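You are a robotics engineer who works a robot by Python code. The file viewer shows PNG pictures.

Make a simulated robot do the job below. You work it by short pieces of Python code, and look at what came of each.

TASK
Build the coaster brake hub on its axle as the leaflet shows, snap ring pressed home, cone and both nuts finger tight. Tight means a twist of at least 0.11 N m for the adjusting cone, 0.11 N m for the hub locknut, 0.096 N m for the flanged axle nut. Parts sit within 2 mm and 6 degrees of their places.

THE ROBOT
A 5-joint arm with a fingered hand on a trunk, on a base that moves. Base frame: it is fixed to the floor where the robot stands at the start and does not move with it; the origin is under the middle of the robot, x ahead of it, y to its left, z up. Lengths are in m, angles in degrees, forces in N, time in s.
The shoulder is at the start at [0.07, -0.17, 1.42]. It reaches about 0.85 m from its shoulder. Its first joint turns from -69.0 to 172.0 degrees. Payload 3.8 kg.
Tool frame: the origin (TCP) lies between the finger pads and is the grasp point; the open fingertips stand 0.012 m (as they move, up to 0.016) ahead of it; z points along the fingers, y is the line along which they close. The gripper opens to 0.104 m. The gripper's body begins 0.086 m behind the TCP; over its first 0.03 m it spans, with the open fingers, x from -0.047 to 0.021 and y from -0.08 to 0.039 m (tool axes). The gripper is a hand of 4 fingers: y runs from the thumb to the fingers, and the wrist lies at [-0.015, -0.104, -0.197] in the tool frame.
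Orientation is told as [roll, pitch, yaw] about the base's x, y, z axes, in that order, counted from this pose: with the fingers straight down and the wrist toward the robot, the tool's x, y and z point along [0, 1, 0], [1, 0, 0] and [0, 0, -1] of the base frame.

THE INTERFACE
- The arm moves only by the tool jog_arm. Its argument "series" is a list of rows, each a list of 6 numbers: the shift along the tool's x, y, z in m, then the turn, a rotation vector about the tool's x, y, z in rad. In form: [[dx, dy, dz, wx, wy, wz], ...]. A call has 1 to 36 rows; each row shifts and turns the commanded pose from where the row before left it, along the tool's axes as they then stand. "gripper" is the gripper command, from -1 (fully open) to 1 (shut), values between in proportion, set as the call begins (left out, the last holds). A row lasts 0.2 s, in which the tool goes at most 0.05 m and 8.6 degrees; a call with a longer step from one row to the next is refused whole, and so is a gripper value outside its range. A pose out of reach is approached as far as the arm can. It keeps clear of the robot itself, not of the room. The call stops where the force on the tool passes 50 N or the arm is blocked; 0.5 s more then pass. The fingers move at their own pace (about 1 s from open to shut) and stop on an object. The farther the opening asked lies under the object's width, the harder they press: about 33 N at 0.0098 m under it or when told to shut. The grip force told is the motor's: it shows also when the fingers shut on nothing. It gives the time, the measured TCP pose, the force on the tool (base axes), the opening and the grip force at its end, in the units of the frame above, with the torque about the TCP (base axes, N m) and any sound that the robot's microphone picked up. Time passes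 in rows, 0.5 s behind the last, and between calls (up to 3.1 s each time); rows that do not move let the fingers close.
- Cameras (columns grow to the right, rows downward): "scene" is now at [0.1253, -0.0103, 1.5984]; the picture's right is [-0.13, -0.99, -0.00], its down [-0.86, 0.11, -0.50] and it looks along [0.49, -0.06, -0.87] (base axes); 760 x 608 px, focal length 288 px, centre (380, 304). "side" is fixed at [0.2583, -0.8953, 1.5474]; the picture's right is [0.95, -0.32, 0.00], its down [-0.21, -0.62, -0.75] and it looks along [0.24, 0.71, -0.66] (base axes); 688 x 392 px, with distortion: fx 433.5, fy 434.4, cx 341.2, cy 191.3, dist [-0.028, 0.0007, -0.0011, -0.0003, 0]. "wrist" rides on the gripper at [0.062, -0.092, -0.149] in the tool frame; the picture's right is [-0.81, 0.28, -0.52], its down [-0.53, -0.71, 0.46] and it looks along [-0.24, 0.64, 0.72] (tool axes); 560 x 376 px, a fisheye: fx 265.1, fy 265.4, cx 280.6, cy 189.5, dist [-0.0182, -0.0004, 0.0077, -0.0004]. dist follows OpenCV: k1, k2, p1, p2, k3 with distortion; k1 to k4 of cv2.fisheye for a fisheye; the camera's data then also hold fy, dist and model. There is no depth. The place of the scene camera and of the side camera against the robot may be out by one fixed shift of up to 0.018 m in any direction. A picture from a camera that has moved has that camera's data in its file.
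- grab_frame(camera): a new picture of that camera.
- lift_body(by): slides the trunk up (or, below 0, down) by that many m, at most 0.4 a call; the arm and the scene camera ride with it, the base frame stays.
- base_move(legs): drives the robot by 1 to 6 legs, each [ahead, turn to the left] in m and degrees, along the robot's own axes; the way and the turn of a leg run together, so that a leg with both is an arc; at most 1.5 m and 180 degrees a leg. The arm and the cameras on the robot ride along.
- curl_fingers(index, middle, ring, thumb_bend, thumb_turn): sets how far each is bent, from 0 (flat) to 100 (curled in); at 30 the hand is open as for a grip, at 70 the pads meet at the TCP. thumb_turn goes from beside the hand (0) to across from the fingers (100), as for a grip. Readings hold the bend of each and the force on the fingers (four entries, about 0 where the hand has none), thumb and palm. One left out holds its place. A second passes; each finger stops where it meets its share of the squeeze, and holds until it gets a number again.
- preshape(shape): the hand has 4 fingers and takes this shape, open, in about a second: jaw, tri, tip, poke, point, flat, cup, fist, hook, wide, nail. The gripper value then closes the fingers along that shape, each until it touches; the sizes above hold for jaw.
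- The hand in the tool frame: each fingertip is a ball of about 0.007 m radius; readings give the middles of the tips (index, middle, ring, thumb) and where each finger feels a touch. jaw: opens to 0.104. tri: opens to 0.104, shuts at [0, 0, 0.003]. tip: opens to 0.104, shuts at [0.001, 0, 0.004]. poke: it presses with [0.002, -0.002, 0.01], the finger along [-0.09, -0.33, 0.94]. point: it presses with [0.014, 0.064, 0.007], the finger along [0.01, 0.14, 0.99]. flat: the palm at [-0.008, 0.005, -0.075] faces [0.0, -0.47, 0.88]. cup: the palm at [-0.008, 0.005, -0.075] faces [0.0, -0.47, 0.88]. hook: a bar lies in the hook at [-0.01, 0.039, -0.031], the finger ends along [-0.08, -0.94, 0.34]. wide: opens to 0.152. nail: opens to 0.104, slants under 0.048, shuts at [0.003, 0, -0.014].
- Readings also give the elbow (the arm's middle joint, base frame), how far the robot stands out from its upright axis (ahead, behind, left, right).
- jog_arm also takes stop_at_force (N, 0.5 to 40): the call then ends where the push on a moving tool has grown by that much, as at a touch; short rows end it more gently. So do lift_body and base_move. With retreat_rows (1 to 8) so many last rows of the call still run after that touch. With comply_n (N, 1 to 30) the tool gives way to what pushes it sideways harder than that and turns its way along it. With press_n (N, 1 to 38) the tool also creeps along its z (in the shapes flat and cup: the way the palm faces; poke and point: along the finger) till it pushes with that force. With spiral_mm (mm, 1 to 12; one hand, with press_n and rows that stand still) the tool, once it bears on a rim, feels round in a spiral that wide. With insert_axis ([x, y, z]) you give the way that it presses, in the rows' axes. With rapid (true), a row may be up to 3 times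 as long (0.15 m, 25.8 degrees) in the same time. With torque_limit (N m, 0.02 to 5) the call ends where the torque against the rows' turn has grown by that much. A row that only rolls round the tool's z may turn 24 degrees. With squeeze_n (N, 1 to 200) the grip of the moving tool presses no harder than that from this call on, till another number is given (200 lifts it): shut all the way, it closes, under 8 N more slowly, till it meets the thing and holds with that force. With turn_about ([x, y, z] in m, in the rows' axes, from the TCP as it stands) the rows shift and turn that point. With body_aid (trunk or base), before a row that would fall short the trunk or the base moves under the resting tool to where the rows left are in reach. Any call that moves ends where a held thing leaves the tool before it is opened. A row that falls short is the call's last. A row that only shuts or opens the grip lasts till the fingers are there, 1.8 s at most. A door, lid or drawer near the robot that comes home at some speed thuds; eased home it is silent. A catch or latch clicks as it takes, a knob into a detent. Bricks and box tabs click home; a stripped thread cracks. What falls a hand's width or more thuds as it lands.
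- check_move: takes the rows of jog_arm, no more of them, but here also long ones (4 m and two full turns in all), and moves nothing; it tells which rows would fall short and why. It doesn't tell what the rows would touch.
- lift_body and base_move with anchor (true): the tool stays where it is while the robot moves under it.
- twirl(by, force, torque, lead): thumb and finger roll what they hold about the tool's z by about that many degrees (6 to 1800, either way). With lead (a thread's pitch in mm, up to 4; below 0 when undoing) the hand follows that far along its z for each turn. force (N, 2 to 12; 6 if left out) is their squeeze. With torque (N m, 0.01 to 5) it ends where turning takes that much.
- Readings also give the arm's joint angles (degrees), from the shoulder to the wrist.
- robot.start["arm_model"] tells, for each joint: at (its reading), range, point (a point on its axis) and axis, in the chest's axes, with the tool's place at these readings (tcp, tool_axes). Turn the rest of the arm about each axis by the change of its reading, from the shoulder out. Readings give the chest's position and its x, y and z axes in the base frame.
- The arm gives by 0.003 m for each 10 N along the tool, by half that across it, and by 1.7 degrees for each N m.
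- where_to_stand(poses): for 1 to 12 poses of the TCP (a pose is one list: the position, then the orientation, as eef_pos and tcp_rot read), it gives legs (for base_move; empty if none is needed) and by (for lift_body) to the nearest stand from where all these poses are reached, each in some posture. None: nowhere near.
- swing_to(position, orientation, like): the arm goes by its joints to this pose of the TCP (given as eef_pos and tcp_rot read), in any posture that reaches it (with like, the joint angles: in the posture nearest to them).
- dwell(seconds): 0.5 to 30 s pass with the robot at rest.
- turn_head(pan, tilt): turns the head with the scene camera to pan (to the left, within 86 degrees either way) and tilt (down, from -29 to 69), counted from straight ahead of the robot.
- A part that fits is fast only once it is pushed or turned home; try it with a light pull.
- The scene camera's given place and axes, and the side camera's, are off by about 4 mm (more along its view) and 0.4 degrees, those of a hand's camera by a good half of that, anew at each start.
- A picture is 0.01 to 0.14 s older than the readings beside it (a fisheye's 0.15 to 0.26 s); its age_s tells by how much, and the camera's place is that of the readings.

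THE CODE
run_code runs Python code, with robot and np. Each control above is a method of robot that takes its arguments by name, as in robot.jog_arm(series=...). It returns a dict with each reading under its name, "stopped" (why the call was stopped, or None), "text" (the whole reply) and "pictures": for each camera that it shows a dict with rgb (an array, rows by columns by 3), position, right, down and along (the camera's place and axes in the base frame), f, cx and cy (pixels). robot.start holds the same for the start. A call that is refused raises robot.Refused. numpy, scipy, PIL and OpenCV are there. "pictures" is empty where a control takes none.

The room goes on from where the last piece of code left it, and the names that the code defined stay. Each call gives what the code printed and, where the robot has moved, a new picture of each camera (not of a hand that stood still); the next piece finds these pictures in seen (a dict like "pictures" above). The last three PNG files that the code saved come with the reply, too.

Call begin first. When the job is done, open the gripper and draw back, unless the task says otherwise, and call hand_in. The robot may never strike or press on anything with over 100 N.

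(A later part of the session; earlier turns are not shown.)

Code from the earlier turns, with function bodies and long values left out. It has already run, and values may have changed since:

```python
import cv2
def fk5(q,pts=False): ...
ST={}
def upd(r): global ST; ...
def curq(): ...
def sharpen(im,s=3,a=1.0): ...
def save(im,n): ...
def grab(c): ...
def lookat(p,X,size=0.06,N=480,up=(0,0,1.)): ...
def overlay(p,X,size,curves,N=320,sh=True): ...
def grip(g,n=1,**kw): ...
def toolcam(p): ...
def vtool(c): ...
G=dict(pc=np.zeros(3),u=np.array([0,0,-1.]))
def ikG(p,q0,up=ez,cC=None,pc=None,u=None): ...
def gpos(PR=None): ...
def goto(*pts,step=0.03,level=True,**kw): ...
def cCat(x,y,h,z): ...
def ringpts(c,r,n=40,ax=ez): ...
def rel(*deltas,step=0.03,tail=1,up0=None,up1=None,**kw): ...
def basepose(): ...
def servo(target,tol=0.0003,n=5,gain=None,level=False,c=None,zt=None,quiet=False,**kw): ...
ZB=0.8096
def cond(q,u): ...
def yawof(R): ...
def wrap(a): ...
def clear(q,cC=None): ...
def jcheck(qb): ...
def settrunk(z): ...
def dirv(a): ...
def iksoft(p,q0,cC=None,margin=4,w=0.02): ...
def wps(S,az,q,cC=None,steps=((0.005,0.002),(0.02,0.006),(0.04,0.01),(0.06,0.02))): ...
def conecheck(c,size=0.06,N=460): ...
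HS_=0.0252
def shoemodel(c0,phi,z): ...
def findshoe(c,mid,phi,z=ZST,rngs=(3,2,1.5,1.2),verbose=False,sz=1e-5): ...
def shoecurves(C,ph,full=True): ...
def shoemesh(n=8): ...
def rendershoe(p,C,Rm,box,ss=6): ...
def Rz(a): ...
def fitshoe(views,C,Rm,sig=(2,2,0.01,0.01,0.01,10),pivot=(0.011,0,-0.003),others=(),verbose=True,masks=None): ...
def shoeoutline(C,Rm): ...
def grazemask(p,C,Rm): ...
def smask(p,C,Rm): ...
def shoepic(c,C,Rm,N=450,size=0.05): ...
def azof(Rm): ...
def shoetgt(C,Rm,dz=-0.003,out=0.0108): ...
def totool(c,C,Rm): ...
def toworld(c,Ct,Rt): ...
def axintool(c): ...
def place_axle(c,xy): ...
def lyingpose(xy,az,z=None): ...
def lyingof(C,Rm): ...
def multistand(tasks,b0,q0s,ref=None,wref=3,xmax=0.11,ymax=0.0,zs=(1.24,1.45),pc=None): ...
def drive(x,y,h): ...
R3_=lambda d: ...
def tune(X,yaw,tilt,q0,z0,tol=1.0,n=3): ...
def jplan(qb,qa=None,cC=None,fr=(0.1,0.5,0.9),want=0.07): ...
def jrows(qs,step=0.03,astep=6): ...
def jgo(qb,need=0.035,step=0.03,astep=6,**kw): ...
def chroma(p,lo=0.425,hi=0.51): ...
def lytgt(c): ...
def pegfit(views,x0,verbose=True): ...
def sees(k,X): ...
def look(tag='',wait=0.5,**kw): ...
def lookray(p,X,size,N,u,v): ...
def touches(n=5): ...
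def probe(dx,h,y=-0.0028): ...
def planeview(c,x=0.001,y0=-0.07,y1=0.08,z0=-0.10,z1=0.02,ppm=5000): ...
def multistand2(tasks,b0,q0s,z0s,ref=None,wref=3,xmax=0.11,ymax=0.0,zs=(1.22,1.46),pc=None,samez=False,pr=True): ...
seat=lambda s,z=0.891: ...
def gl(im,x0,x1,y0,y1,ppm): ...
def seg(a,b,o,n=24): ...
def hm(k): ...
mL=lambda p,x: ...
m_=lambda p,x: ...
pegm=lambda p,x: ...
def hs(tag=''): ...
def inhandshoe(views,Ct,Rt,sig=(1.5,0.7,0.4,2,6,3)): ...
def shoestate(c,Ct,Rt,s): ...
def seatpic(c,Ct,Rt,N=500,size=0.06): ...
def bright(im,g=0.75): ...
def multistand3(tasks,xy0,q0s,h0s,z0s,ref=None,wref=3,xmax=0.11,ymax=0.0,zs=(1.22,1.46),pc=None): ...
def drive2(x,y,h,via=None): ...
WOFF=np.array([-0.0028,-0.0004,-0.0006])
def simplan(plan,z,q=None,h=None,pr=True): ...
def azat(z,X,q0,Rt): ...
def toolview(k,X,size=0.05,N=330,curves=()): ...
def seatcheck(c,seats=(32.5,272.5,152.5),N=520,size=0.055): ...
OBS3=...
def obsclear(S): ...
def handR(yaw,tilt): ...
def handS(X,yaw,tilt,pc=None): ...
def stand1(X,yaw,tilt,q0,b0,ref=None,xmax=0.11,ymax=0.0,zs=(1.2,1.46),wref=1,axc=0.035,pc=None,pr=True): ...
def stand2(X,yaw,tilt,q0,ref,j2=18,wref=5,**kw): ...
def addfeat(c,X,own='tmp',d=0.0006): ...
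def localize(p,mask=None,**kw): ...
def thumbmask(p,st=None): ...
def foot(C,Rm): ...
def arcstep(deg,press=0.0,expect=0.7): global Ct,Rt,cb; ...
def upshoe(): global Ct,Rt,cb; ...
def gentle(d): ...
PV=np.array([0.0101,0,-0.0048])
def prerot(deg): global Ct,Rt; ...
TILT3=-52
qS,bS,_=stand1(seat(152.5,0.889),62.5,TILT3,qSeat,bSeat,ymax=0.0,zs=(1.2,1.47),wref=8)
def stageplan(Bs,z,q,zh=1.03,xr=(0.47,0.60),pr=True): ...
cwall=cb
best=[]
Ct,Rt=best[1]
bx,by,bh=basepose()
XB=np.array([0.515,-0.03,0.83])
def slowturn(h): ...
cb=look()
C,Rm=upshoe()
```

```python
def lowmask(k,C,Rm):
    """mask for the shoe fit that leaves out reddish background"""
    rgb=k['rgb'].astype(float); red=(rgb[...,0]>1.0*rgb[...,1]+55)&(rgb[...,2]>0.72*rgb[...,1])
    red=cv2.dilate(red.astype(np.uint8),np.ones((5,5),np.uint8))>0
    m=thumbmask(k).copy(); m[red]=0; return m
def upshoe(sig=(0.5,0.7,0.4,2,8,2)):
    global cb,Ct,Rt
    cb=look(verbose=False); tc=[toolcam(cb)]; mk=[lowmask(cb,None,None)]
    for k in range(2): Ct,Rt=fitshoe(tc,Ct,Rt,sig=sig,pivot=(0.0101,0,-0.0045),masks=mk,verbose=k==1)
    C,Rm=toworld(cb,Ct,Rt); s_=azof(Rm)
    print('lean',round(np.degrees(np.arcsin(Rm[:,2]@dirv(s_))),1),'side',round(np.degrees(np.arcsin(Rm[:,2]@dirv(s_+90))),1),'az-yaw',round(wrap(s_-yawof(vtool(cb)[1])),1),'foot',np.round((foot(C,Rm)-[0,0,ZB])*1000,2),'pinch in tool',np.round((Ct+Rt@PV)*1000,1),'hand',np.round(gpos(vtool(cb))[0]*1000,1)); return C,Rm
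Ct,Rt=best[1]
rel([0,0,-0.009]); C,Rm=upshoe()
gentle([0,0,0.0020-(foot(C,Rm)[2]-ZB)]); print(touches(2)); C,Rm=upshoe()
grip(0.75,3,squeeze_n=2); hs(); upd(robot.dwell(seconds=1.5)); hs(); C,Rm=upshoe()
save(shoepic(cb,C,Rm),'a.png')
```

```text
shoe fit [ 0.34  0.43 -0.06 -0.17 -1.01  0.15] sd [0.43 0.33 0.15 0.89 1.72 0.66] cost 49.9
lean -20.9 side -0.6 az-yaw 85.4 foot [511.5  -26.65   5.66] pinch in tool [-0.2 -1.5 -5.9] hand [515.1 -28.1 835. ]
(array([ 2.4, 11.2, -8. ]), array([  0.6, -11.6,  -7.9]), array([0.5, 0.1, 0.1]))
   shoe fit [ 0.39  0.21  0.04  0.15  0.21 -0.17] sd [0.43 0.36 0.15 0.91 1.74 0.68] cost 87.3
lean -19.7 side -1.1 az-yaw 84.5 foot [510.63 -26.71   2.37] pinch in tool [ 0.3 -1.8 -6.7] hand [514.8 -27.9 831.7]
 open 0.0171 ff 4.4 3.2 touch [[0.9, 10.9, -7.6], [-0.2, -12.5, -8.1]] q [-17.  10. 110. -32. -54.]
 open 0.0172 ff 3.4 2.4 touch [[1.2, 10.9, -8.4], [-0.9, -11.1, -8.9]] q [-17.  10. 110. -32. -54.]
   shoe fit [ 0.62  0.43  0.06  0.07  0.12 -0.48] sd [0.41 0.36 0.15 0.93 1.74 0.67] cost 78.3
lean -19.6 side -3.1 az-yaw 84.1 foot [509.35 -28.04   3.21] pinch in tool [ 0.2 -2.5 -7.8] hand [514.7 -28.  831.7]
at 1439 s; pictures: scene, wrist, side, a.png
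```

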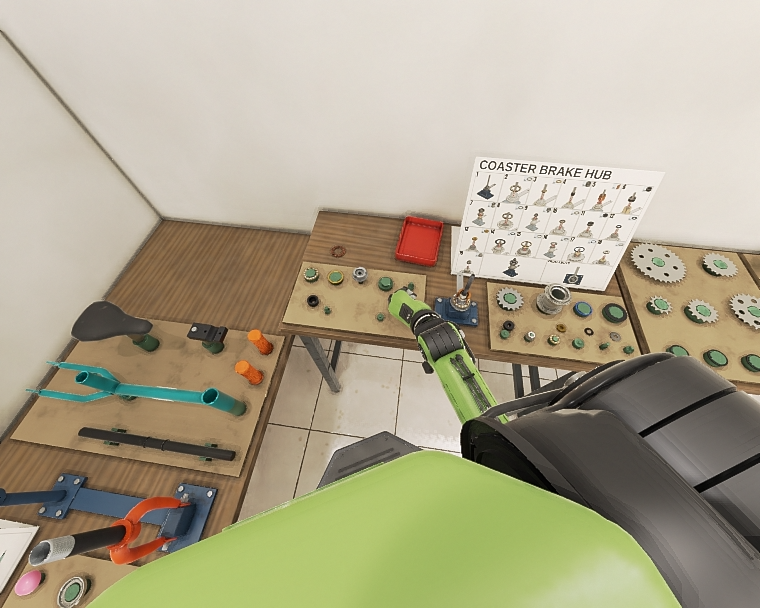

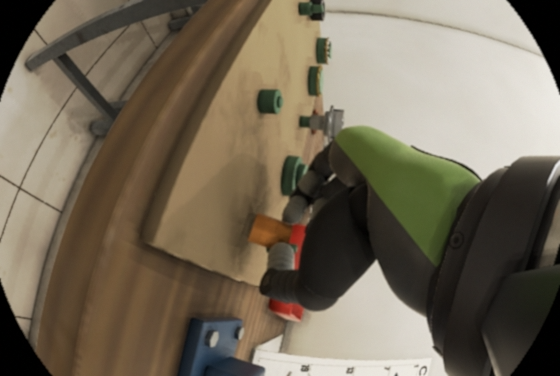

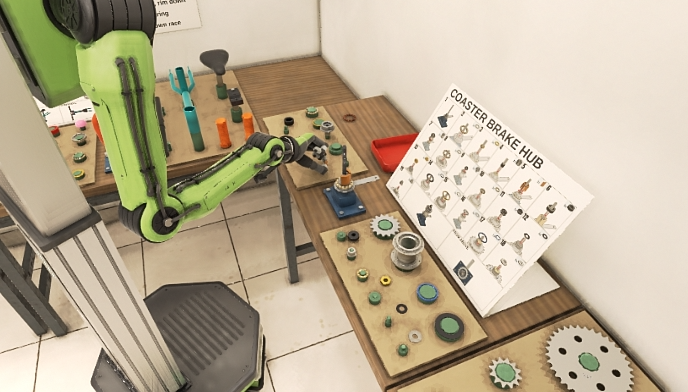

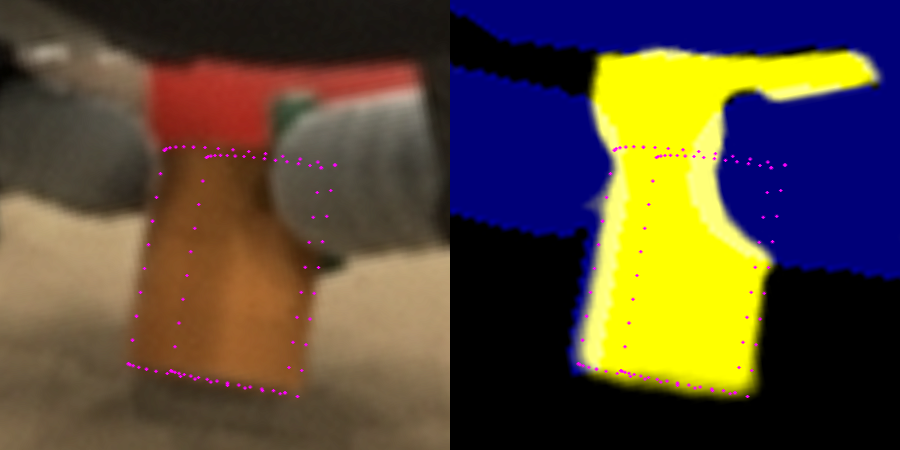

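```python
def Fmean(n=3):
    return np.mean([upd(robot.dwell(seconds=0.5))['mean force'] for i in range(n)],0)
F0=Fmean(4); print(F0)
for k in range(6):
    gentle([0,0,-0.0006]); F=Fmean(3); print(np.round(F,2),ST['finger forces'][0],ST['finger forces'][4])
    if F[2]>0.6: break
C,Rm=upshoe()
save(shoepic(cb,C,Rm),'a.png')
```

```text
[-0.0775 -0.0225 -0.17  ]
[-0.11  0.08 -0.36] 3.3 2.5
[ 0.   -0.02 -0.33] 3.3 2.5
[-0.21  0.05 -0.44] 3.3 2.4
[-0.05 -0.1   0.01] 3.4 2.4
[ 0.19 -0.14 -0.15] 3.5 2.3
[ 0.33 -0.12  1.02] 3.1 2.0
   shoe fit [ 0.66  0.66 -0.13 -0.41 -0.11 -0.72] sd [0.41 0.38 0.11 0.84 1.4  0.57] cost 203.4
lean -27.2 side -2.5 az-yaw 79.0 foot [505.75 -27.12  -0.04] pinch in tool [ 1.  -2.8 -9.3] hand [515.  -28.9 827.5]
at 1454 s; pictures: scene, wrist, side, a.png
```

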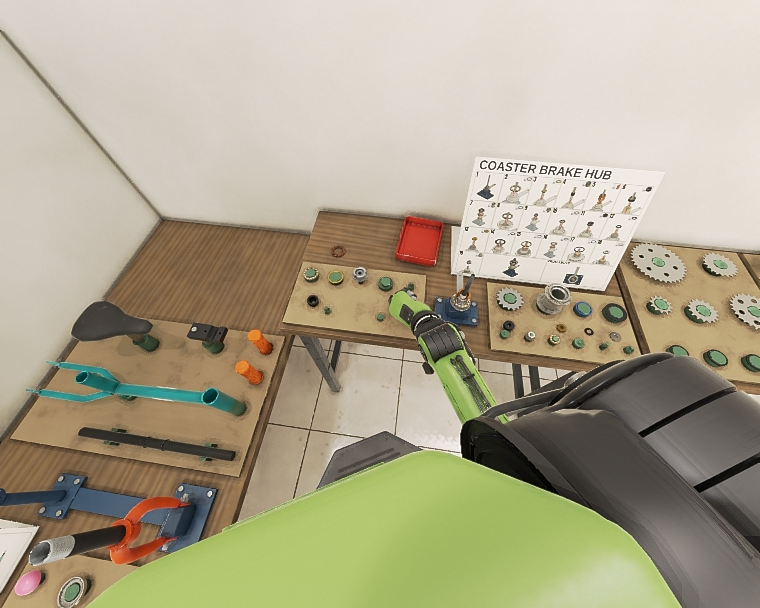

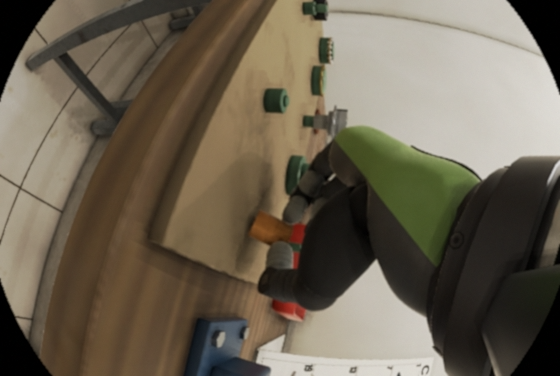

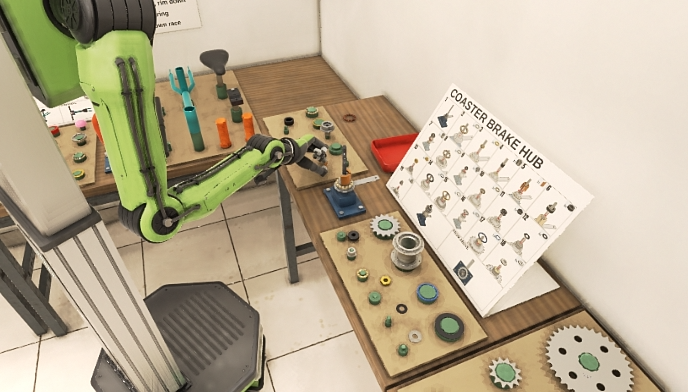

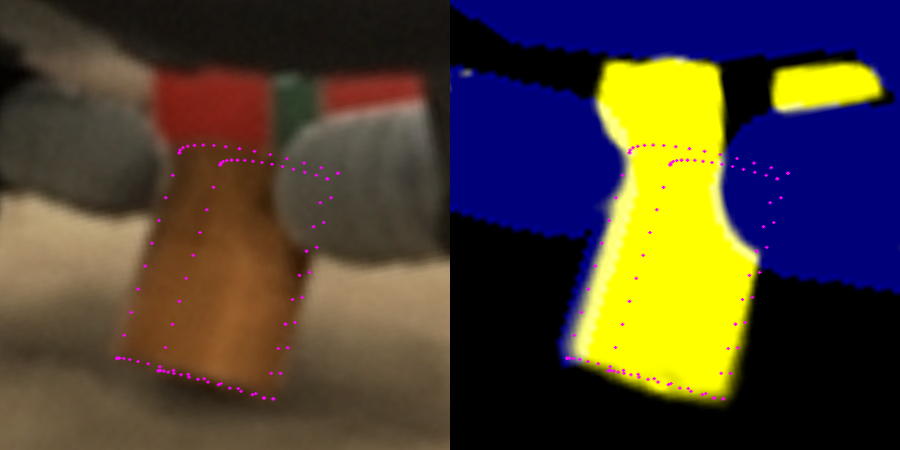

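```python
s_=yawof(vtool(cb)[1])+90
SIG=(0.15,0.3,0.3,2,8,1)
Ct,Rt=best[1]; prerot(-8); C,Rm=upshoe(SIG)
for k in range(2):
    gentle(0.002*dirv(s_)+[0,0,0.0004]); F=Fmean(2); print(np.round(F,2)); hs(); C,Rm=upshoe(SIG)
save(shoepic(cb,C,Rm),'a.png')
sd=grab('side'); save(bright(sharpen(lookat(sd,C,0.12,500),2)),'b.png')
```

```text
shoe fit [ 0.03  0.2  -0.29 -1.1   0.44  0.41] sd [0.14 0.22 0.11 0.82 1.28 0.56] cost 245.5
lean -28.1 side -1.6 az-yaw 81.2 foot [509.87 -25.52  -1.53] pinch in tool [-0.2 -0.4 -5.2] hand [514.9 -28.8 827.5]
[-0.1  -0.24  0.34]
 open 0.0173 ff 3.1 2.2 touch [[1.0, 11.1, -8.4], [4.8, -10.7, -8.5]] q [-17.   9. 109. -32. -54.]
   shoe fit [ 0.06 -0.06 -0.05 -0.23  0.96 -0.03] sd [0.14 0.22 0.11 0.83 1.34 0.56] cost 246.9
lean -27.1 side -1.4 az-yaw 81.4 foot [508.65 -24.1   -1.74] pinch in tool [ 0.  -0.3 -5.3] hand [513.5 -27.4 827.6]
[ 0.44 -0.07  0.36]
 open 0.0173 ff 3.2 2.2 touch [[0.7, 10.2, -8.0], [5.5, -11.1, -9.7]] q [-18.   9. 109. -31. -55.]
   shoe fit [ 0.09  0.14  0.    0.08 -0.51  0.08] sd [0.14 0.21 0.11 0.82 1.27 0.55] cost 347.0
lean -27.3 side -1.2 az-yaw 81.5 foot [505.92 -23.43  -1.68] pinch in tool [ 0.  -0.5 -5.5] hand [511.  -26.7 827.5]
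at 1459 s; pictures: scene, wrist, side, a.png, b.png
```

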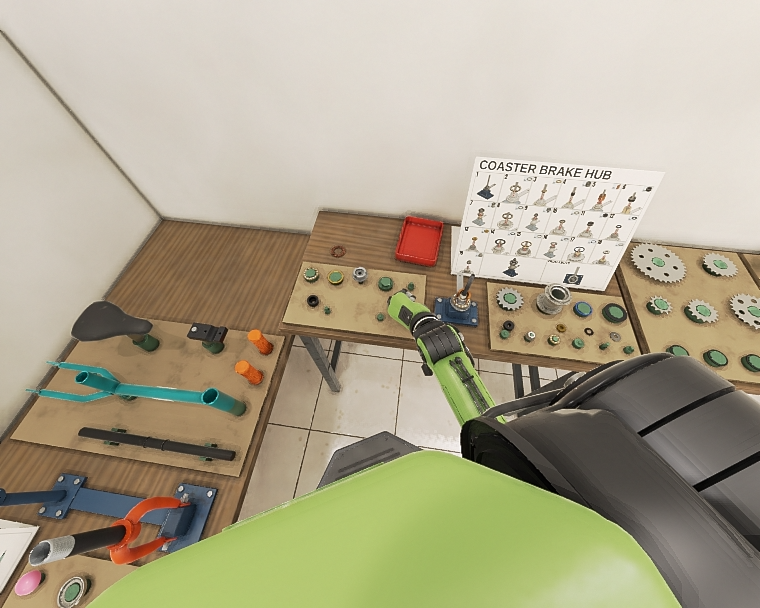

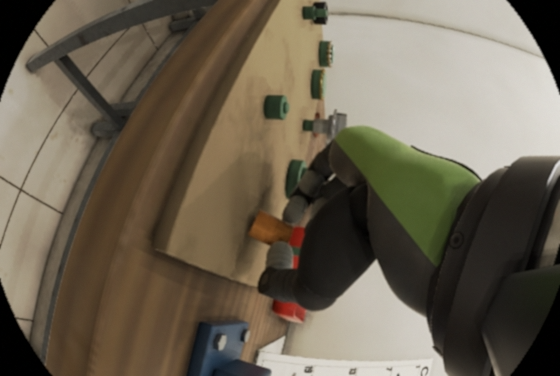

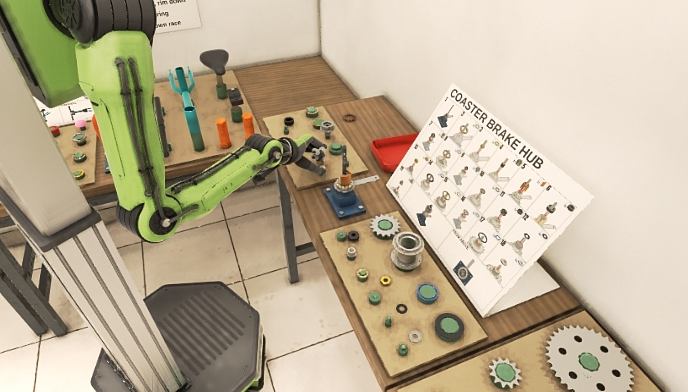

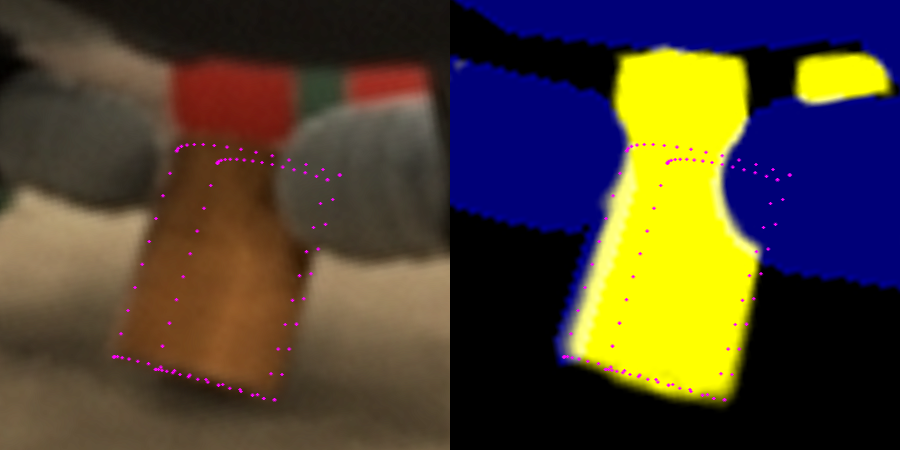

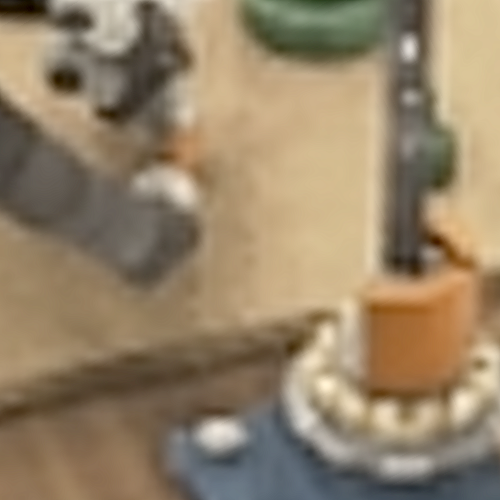

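```python
gentle([0,0,0.003]); hs(); C,Rm=upshoe(SIG)
print(OBS3.keys()); print(OBS3['pegW'],OBS3['pegS'],OBS3['pegB'])
bx,by,bh=basepose()
for X in (np.array([0.586,-0.024,0.831]),np.array([0.478,0.040,0.831])):
  for h in (31,36,41):
    cC=cCat(bx,by,h,1.31); q,e=ikG(X-WOFF,curq(),cC=cC); yw=yawof(cC[1]@fk5(q)[1])
    print(X,h,np.round(q),round(e,4),'yaw',round(yw),'cond',round(cond(q,G['u']),1),{k:round(float(x),3) for k,x in clear(q,cC).items() if x<0.05 and k!='table'},{k:round(float(v),3) for k,v in obsclear(handS(X,yw,TILT3)).items() if v<0.02})
save(np.hstack([bright(overlay(cwall,np.array([0.5711,-0.0198,0.82]),0.1,[ringpts(np.array([0.5711,-0.0198,ZB]),0.03)],450)),bright(overlay(cb,np.array([0.4634,0.0442,0.815]),0.06,[ringpts(np.array([0.4634,0.0442,ZB]),0.009),ringpts(np.array([0.4634,0.0442,0.8213]),0.009)],450))]),'a.png')
```

```text
open 0.0173 ff 3.2 2.2 touch [[2.2, 10.9, -8.2], [4.9, -10.9, -7.8]] q [-18.   9. 110. -32. -54.]
   shoe fit [ 0.05  0.01 -0.04 -0.01  0.22 -0.27] sd [0.14 0.21 0.1  0.85 1.39 0.55] cost 182.4
lean -27.5 side -2.2 az-yaw 80.6 foot [505.73 -23.86   1.33] pinch in tool [ 0.3 -0.5 -5.6] hand [511.2 -27.  830.6]
dict_keys(['pegW', 'pegS', 'pegB', 'driver', 'spacerP', 'brgAP', 'clutch', 'peg1', 'stand', 'tray'])
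[(0.4634, 0.0442, 0.0083, 0.8, 0.8245)] [(0.5711, -0.0198, 0.0083, 0.8, 0.8216), (0.5711, -0.0198, 0.004, 0.8, 0.835)] [(0.5671, 0.0498, 0.0195, 0.8, 0.8216), (0.5671, 0.0498, 0.0123, 0.8, 0.8286)]
[ 0.586 -0.024  0.831] 31 [ -6.  12.  99. -33. -51.] 0.0 yaw 72 cond 3.3 {} {'pegS': 0.01, 'pegB': 0.012}
[ 0.586 -0.024  0.831] 36 [-11.  20. 101. -31. -43.] 0.0 yaw 75 cond 3.4 {} {'pegS': 0.01, 'pegB': 0.012}
[ 0.586 -0.024  0.831] 41 [-16.  28. 102. -27. -34.] 0.0 yaw 79 cond 3.6 {'axle': 0.044} {'pegS': 0.012, 'pegB': 0.012}
[0.478 0.04  0.831] 31 [-17.  -5. 110. -32. -70.] 0.0 yaw 79 cond 3.1 {} {'pegW': 0.011}
[0.478 0.04  0.831] 36 [-20.   2. 112. -32. -62.] 0.0 yaw 82 cond 3.0 {} {'pegW': 0.011}
[0.478 0.04  0.831] 41 [-23.  10. 113. -30. -54.] 0.0 yaw 86 cond 3.2 {} {'pegW': 0.01}
at 1461 s; pictures: scene, wrist, side, a.png
```

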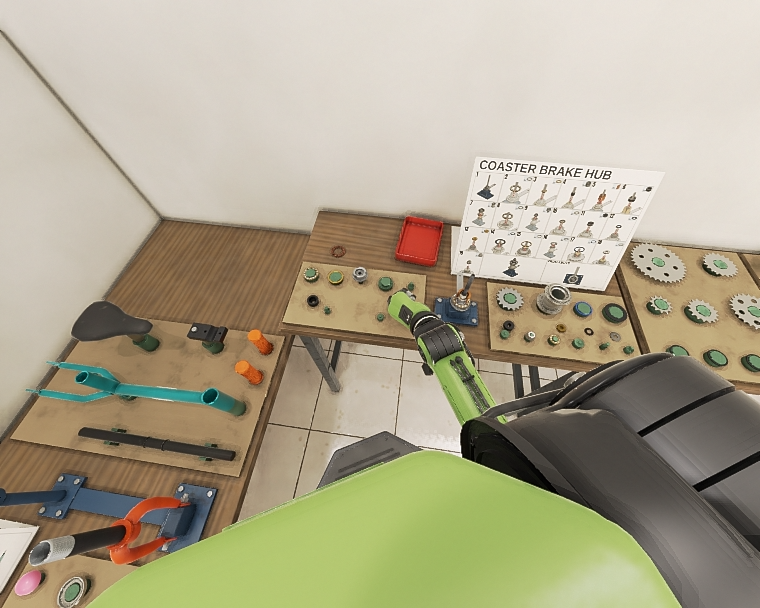

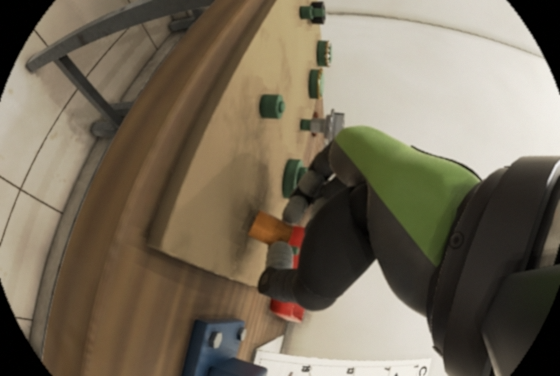

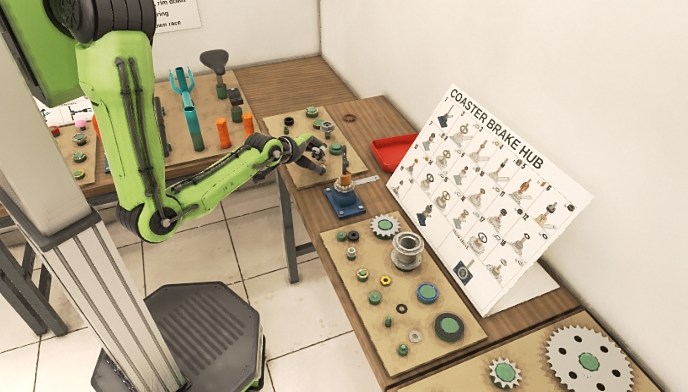

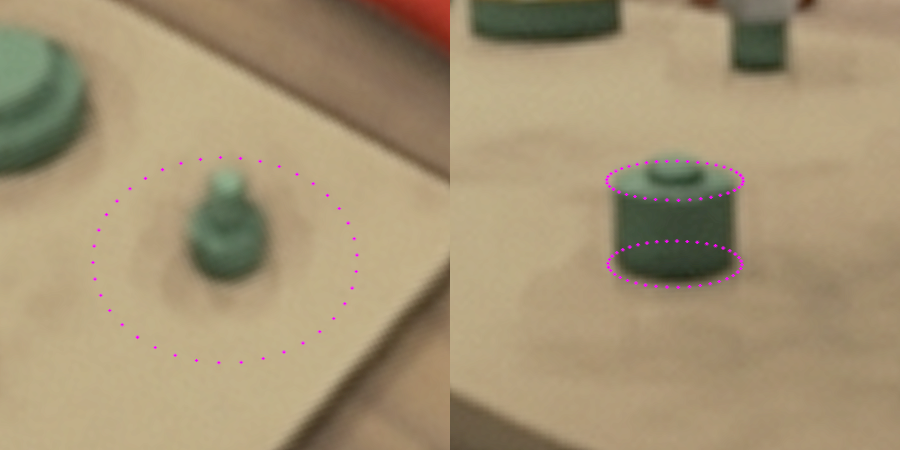

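```python
pS=np.array([0.5711,-0.0198,0.0]); s_=160
X0=pS-0.028*dirv(s_)+[0,0,0.8308]
p=gpos(vtool(cb))[0]
rel([0,0,0.035],np.r_[(X0-p)[:2],0],step=0.012); hs()
c=look(); print(gpos(vtool(c))[0],yawof(vtool(c)[1]))
c=servo(X0+[0,0,0.012],tol=0.0008,n=2,c=c,step=0.008); c=servo(X0,tol=0.0006,n=2,c=c,step=0.004); hs()
C,Rm=upshoe(SIG)
save(bright(overlay(cb,X0+[0,0,-0.008]+0.012*dirv(s_),0.07,shoeoutline(C,Rm)+[ringpts(pS+[0,0,ZB],0.0083),ringpts(pS+[0,0,0.8216],0.0083)],600)),'a.png')
sd=grab('side'); save(bright(sharpen(lookat(sd,C,0.12,500),2)),'b.png')
```

```text
open 0.0173 ff 3.0 2.1 touch [[0.3, 11.6, -8.1], [5.0, -10.9, -9.7]] q [ -4.  14. 104. -40. -48.]
 loc n=25+58 med=1.03 w=[-0.4  0.2 -0.5 -0.3  1.   0.9] sdTCP=[0.06 0.06 0.07]
[ 0.597  -0.0284  0.8653] 70.33223176859644
  servo 0: err mm [  0.39  -0.95 -22.5 ] tilt deg [0.18 0.02] n 25 F [-0.5, 0.5, -0.3] 
  servo 1: err mm [ 0.52  0.02 -0.5 ] tilt deg [ 0.35 -0.01] n 20 F [-0.6, -0.3, 0.0] 
  servo 0: err mm [  0.52   0.02 -12.5 ] tilt deg [ 0.35 -0.01] n 20 F [-0.6, -0.3, 0.0] 
  servo 1: err mm [-0.23 -0.14 -1.13] tilt deg [ 0.43 -0.03] n 16 F [0.0, 0.3, 0.0] 
 open 0.0173 ff 3.1 2.1 touch [[0.8, 10.9, -8.2], [5.5, -11.2, -8.7]] q [ -5.  13.  98. -33. -49.]
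   shoe fit [ 0.02 -0.11  0.59 -7.06 10.06 -0.16] sd [0.15 0.24 0.13 1.44 2.06 0.62] cost 257.3
lean -10.5 side 7.9 az-yaw 78.4 foot [600.13 -25.8    3.18] pinch in tool [-1.2 -0.7 -5.9] hand [597.7 -29.1 832. ]
at 1468 s; pictures: scene, wrist, side, a.png, b.png
```

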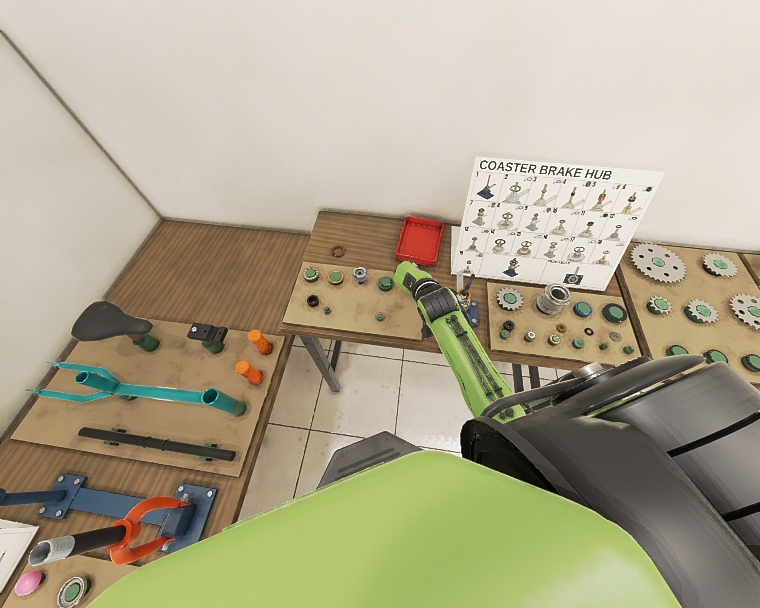

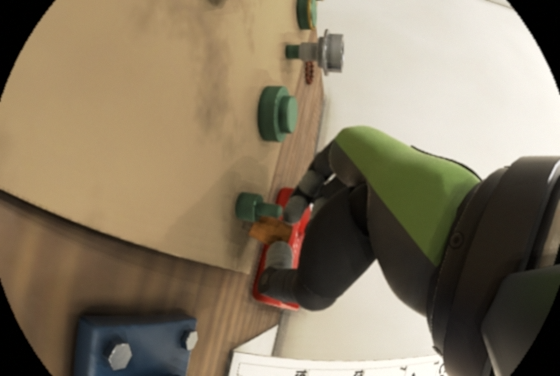

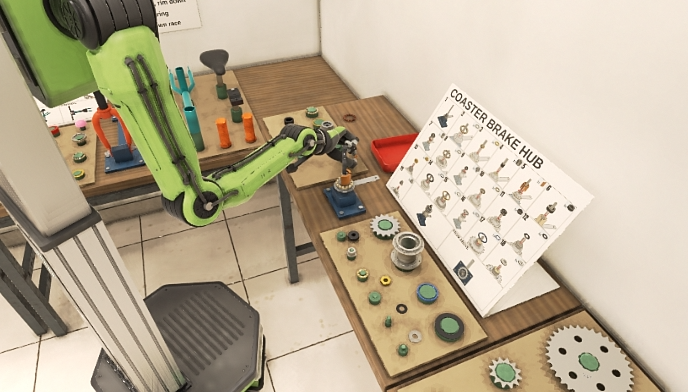

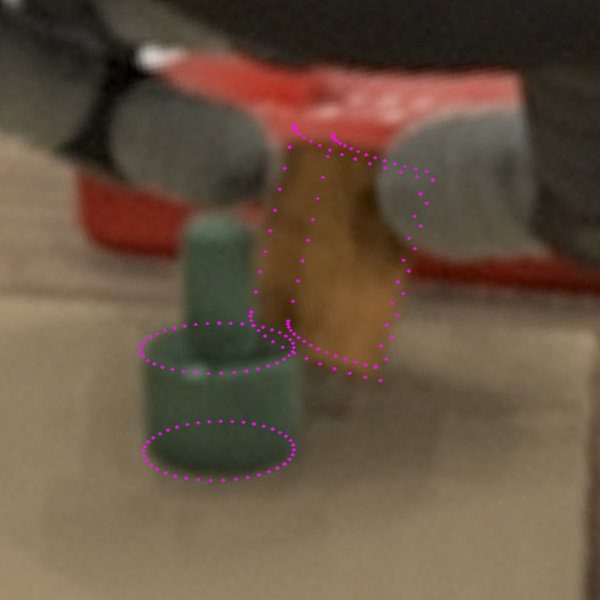

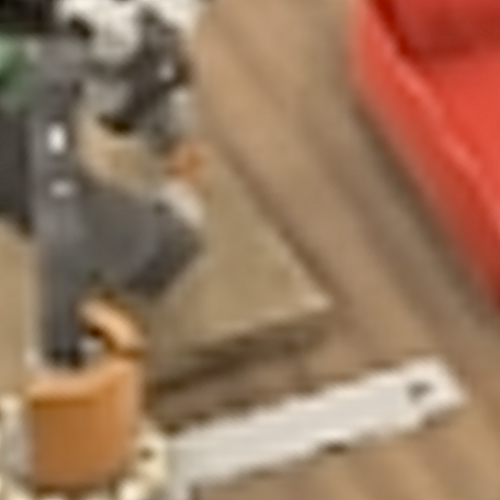

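```python
ims=[]
for r_ in (0.0235,0.0205,0.018,0.016):
    p=gpos(vtool(cb))[0]; gentle(pS-r_*dirv(s_)+[0,0,0.8312]-p); F=Fmean(2); cb=look(verbose=False); p=gpos(vtool(cb))[0]
    print(round(-(p-pS)@dirv(s_)*1000,1),round((p-pS)@dirv(s_+90)*1000,1),round(p[2]*1000,1),np.round(F,2)); hs()
    Cv=np.r_[p[:2]-0.0101*dirv(s_)[:2],p[2]+0.0055]
    ims.append(bright(overlay(cb,p+[0,0,-0.008]+0.004*dirv(s_),0.05,shoeoutline(Cv,Rz(s_)),330)))
    if abs(F@dirv(s_))>0.8 or ST['finger forces'][0]<0.8: break
save(np.hstack(ims),'a.png')
```

```text
23.9 0.1 830.3 [-0.02 -0.34  0.01]
 open 0.0173 ff 3.3 2.1 touch [[2.9, 12.2, -7.6], [4.2, -10.9, -8.8]] q [ -5.  13.  98. -33. -50.]
20.9 -0.2 831.4 [ 0.34 -0.4  -0.28]
 open 0.0173 ff 2.5 2.7 touch [[2.5, 11.1, -7.2], [3.0, -11.2, -8.4]] q [ -5.  13.  98. -33. -50.]
17.4 0.1 831.2 [ 0.35 -0.15  0.02]
 open 0.0173 ff 2.2 2.2 touch [[2.2, 12.4, -7.7], [3.1, -11.2, -9.0]] q [ -6.  12.  99. -33. -50.]
16.3 -0.2 832.0 [ 0.14 -0.29 -0.04]
 open 0.0173 ff 2.2 2.1 touch [[1.4, 11.5, -8.2], [2.9, -11.8, -8.4]] q [ -6.  12.  99. -34. -50.]
at 1478 s; pictures: scene, wrist, side, a.png
```

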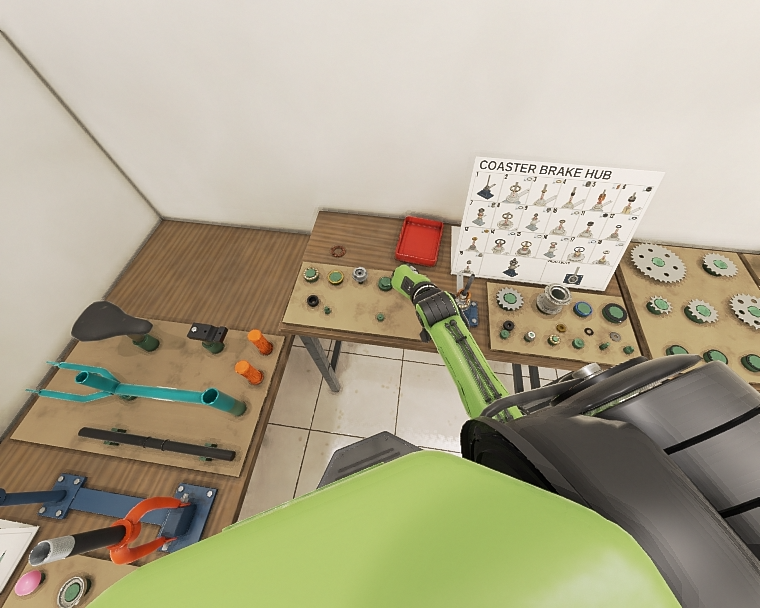

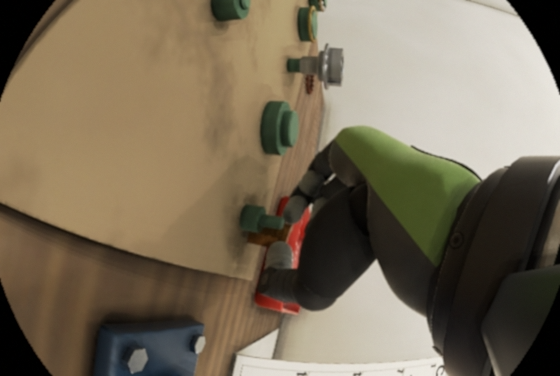

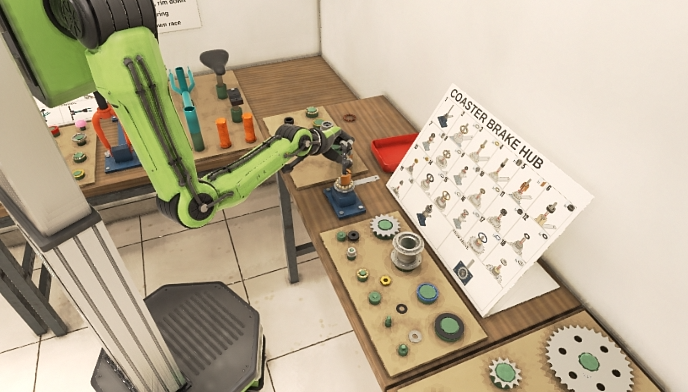

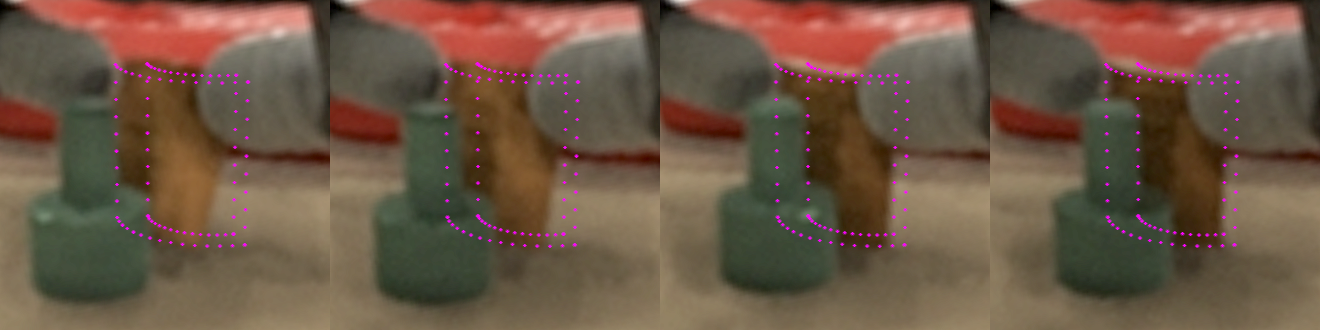

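```python
gentle(-0.004*dirv(s_)); gentle(-0.010*dirv(s_+90)); hs()
for k in range(7):
    gentle([0,0,-0.0007]); F=Fmean(2); print(np.round(F,2),ST['finger forces'][0],ST['finger forces'][4])
    if F[2]>0.6: break
cb=look(); p=gpos(vtool(cb))[0]; print(p); hs()
Cv=np.r_[p[:2]-0.0091*dirv(s_)[:2],ZB+HS_]
Cv,Rv_=fitshoe([cb],Cv,Rz(s_),sig=(0.7,1.5,0.2,1,5,2),masks=[lowmask(cb,0,0)])
save(np.hstack([bright(sharpen(lookat(cb,p+[0,0,-0.008]+0.004*dirv(s_),0.05,500),2)),bright(overlay(cb,p+[0,0,-0.008]+0.004*dirv(s_),0.05,shoeoutline(Cv,Rv_),500))]),'a.png')
```

```text
open 0.0173 ff 2.0 2.0 touch [[2.2, 12.1, -7.3], [3.5, -11.4, -9.6]] q [ -4.  12.  98. -34. -52.]
[ 0.17 -0.06 -0.68] 1.9 1.9
[ 0.3  -0.23 -0.34] 2.0 1.9
[ 0.12  0.04 -0.65] 1.9 1.8
[0.06 0.3  0.05] 2.0 1.8
[0.1  0.04 1.24] 2.5 2.3
 loc n=14+62 med=1.01 w=[ 0.1 -0.   0.2 -1.7 -0.7  1.7] sdTCP=[0.07 0.08 0.12]
[ 0.5929 -0.0171  0.829 ]
 open 0.018 ff 2.5 2.3 touch [[1.2, 11.5, -8.2], [2.0, -12.4, -9.6]] q [ -4.  12.  97. -33. -52.]
   shoe fit [ 0.28 -8.56  0.28 -0.95 39.94  4.42] sd [0.63 0.49 0.19 0.93 1.1  1.24] cost 765.7
at 1490 s; pictures: scene, wrist, side, a.png
```

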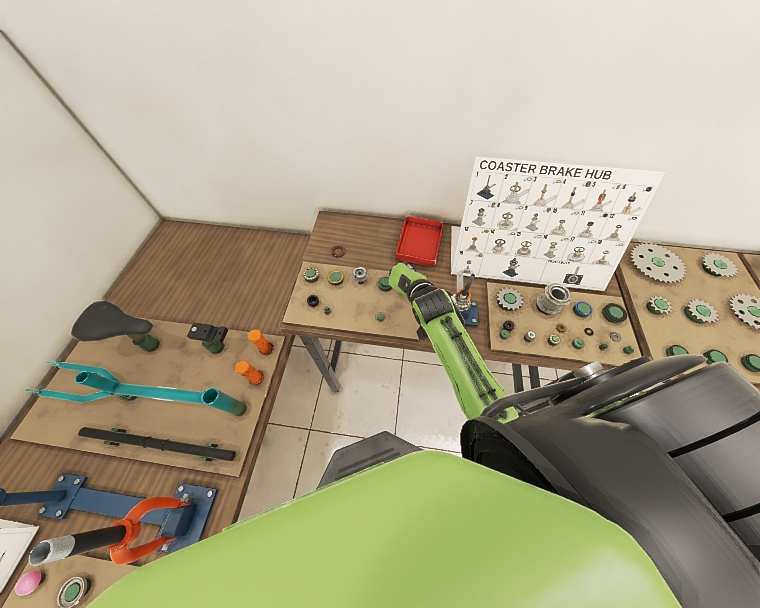

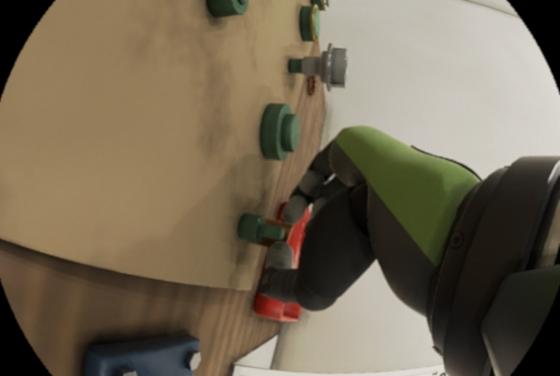

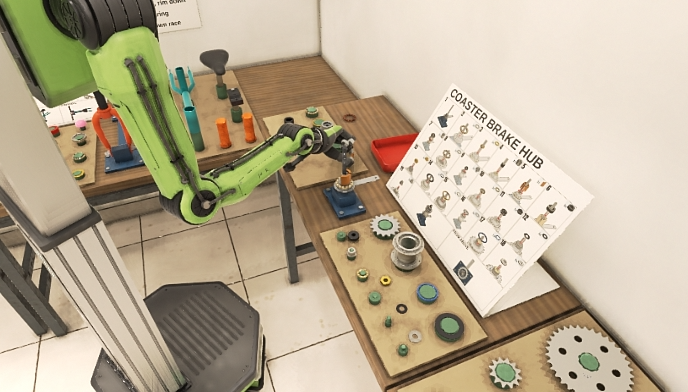

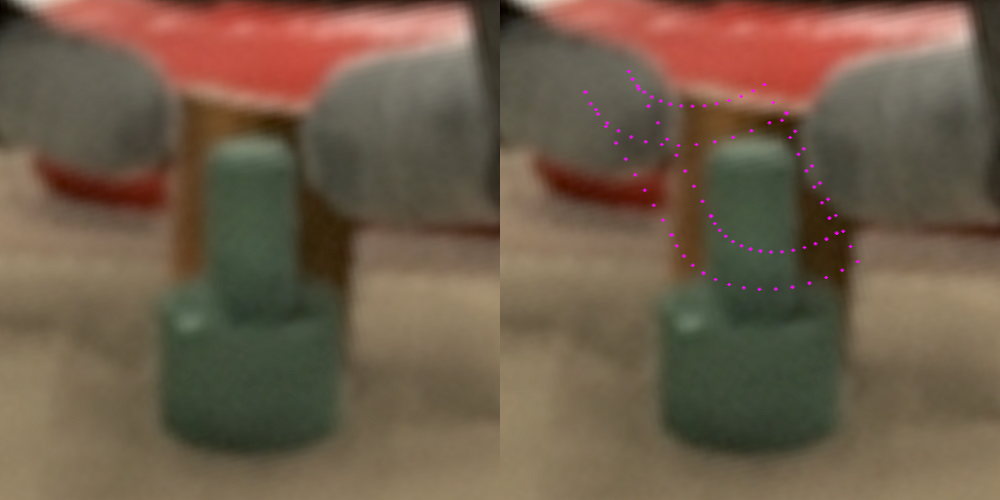

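```python
cflat=cb
grip(0.76,2,squeeze_n=4); hs(); print(touches(2))
gentle([0,0,0.003]); hs(); print(touches(2))
rel([0,0,0.032],[-0.07,-0.01,0],step=0.012); hs()
cb=look(); 
Rw=vtool(cflat)[1]; s_=yawof(Rw)+90; p=gpos(vtool(cflat))[0]
Ct,Rt=totool(cflat,np.r_[p[:2]-0.0091*dirv(s_)[:2]-0.001*dirv(s_+90)[:2],ZB+HS_],Rz(s_-3))
Ctf,Rtf=Ct.copy(),Rt.copy()
C,Rm=upshoe((0.5,0.7,0.3,1.5,3,1.5))
save(np.hstack([toolview(cb,Ctf+Rtf@np.array([0.012,0,-0.012]),0.05,450,shoeoutline(Ctf,Rtf)),toolview(cb,Ctf+Rtf@np.array([0.012,0,-0.012]),0.05,450,shoeoutline(Ct,Rt))]),'a.png')
```

```text
open 0.0171 ff 3.1 2.8 touch [[1.7, 12.9, -8.3], [1.9, -11.9, -8.2]] q [ -4.  12.  97. -33. -52.]
(array([ 2.2, 12. , -8.1]), array([  2.2, -11.8,  -7.9]), array([-0.2, -0.1, -0.2]))
 open 0.0169 ff 2.0 2.0 touch [[2.7, 12.2, -8.0], [3.9, -12.3, -8.2]] q [ -4.  11.  98. -34. -52.]
(array([ 1.6, 12. , -7.5]), array([  2.9, -11.5,  -8. ]), array([ 0. ,  0.2, -0.2]))
 open 0.0162 ff 2.8 2.8 touch [[2.2, 12.0, -6.5], [3.6, -11.5, -8.5]] q [-16.  11. 115. -39. -53.]
 loc n=21+81 med=0.77 w=[-0.3 -0.4  0.5 -1.2  1.1  1.8] sdTCP=[0.07 0.06 0.06]
   shoe fit [-0.41  0.11  0.05  0.26 -2.31  0.32] sd [0.41 0.34 0.17 0.92 1.73 0.87] cost 276.6
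lean -3.4 side 0.1 az-yaw 88.3 foot [524.77 -25.58  34.33] pinch in tool [-0.6 -0.5 -6.8] hand [522.4 -26.3 863.1]
at 1497 s; pictures: scene, wrist, side, a.png
```

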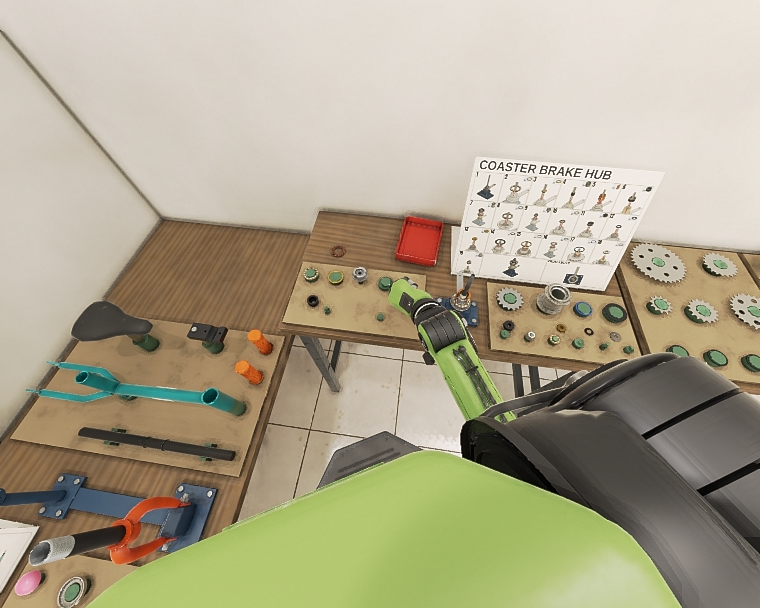

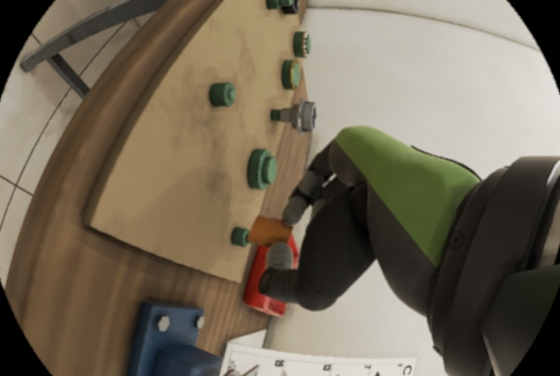

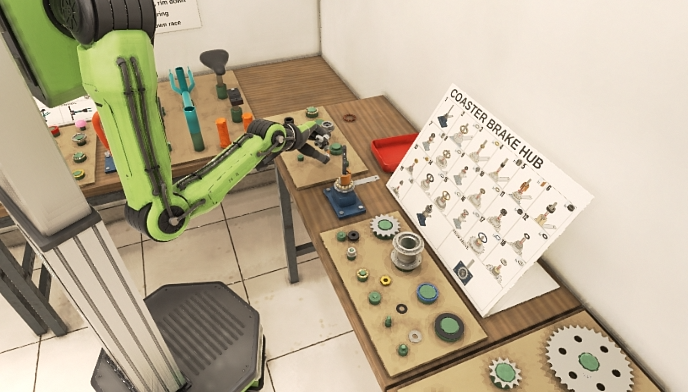

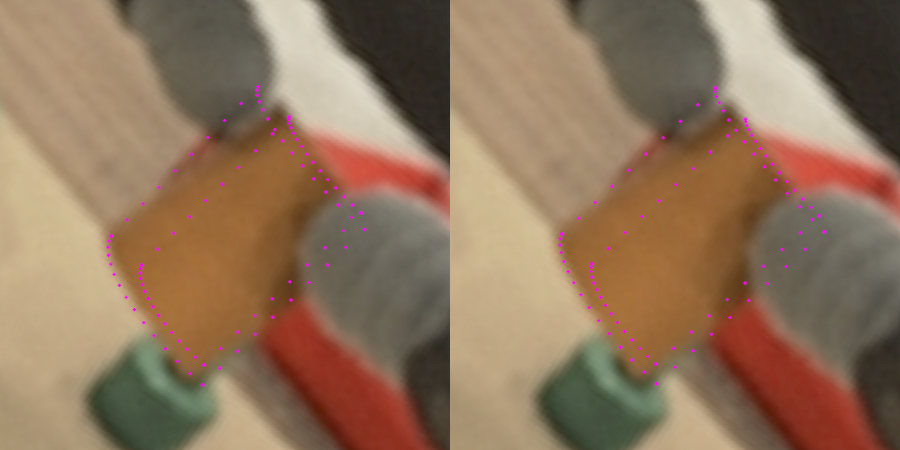

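```python
settrunk(1.46); hs()
C,Rm=upshoe((0.5,0.7,0.3,1.5,5,1.5))
save(np.hstack([toolview(cb,Ctf+Rtf@np.array([0.012,0,-0.012]),0.05,450,shoeoutline(Ctf,Rtf)),toolview(cb,Ctf+Rtf@np.array([0.012,0,-0.012]),0.05,450,shoeoutline(Ct,Rt))]),'a.png')
```

```text
 open 0.0162 ff 2.8 2.7 touch [[2.4, 12.0, -6.5], [3.3, -12.0, -7.8]] q [-16.  11. 115. -39. -53.]
   shoe fit [ -1.49   0.91  -0.1    3.32 -14.21  -4.49] sd [0.37 0.35 0.17 0.86 1.49 0.62] cost 84.5
lean -13.3 side -3.3 az-yaw 77.6 foot [522.53 -26.22 183.03] pinch in tool [-1.6 -0.3 -5.2] hand [ 522.2  -26.9 1012.1]
at 1500 s; pictures: scene, wrist, side, a.png
```

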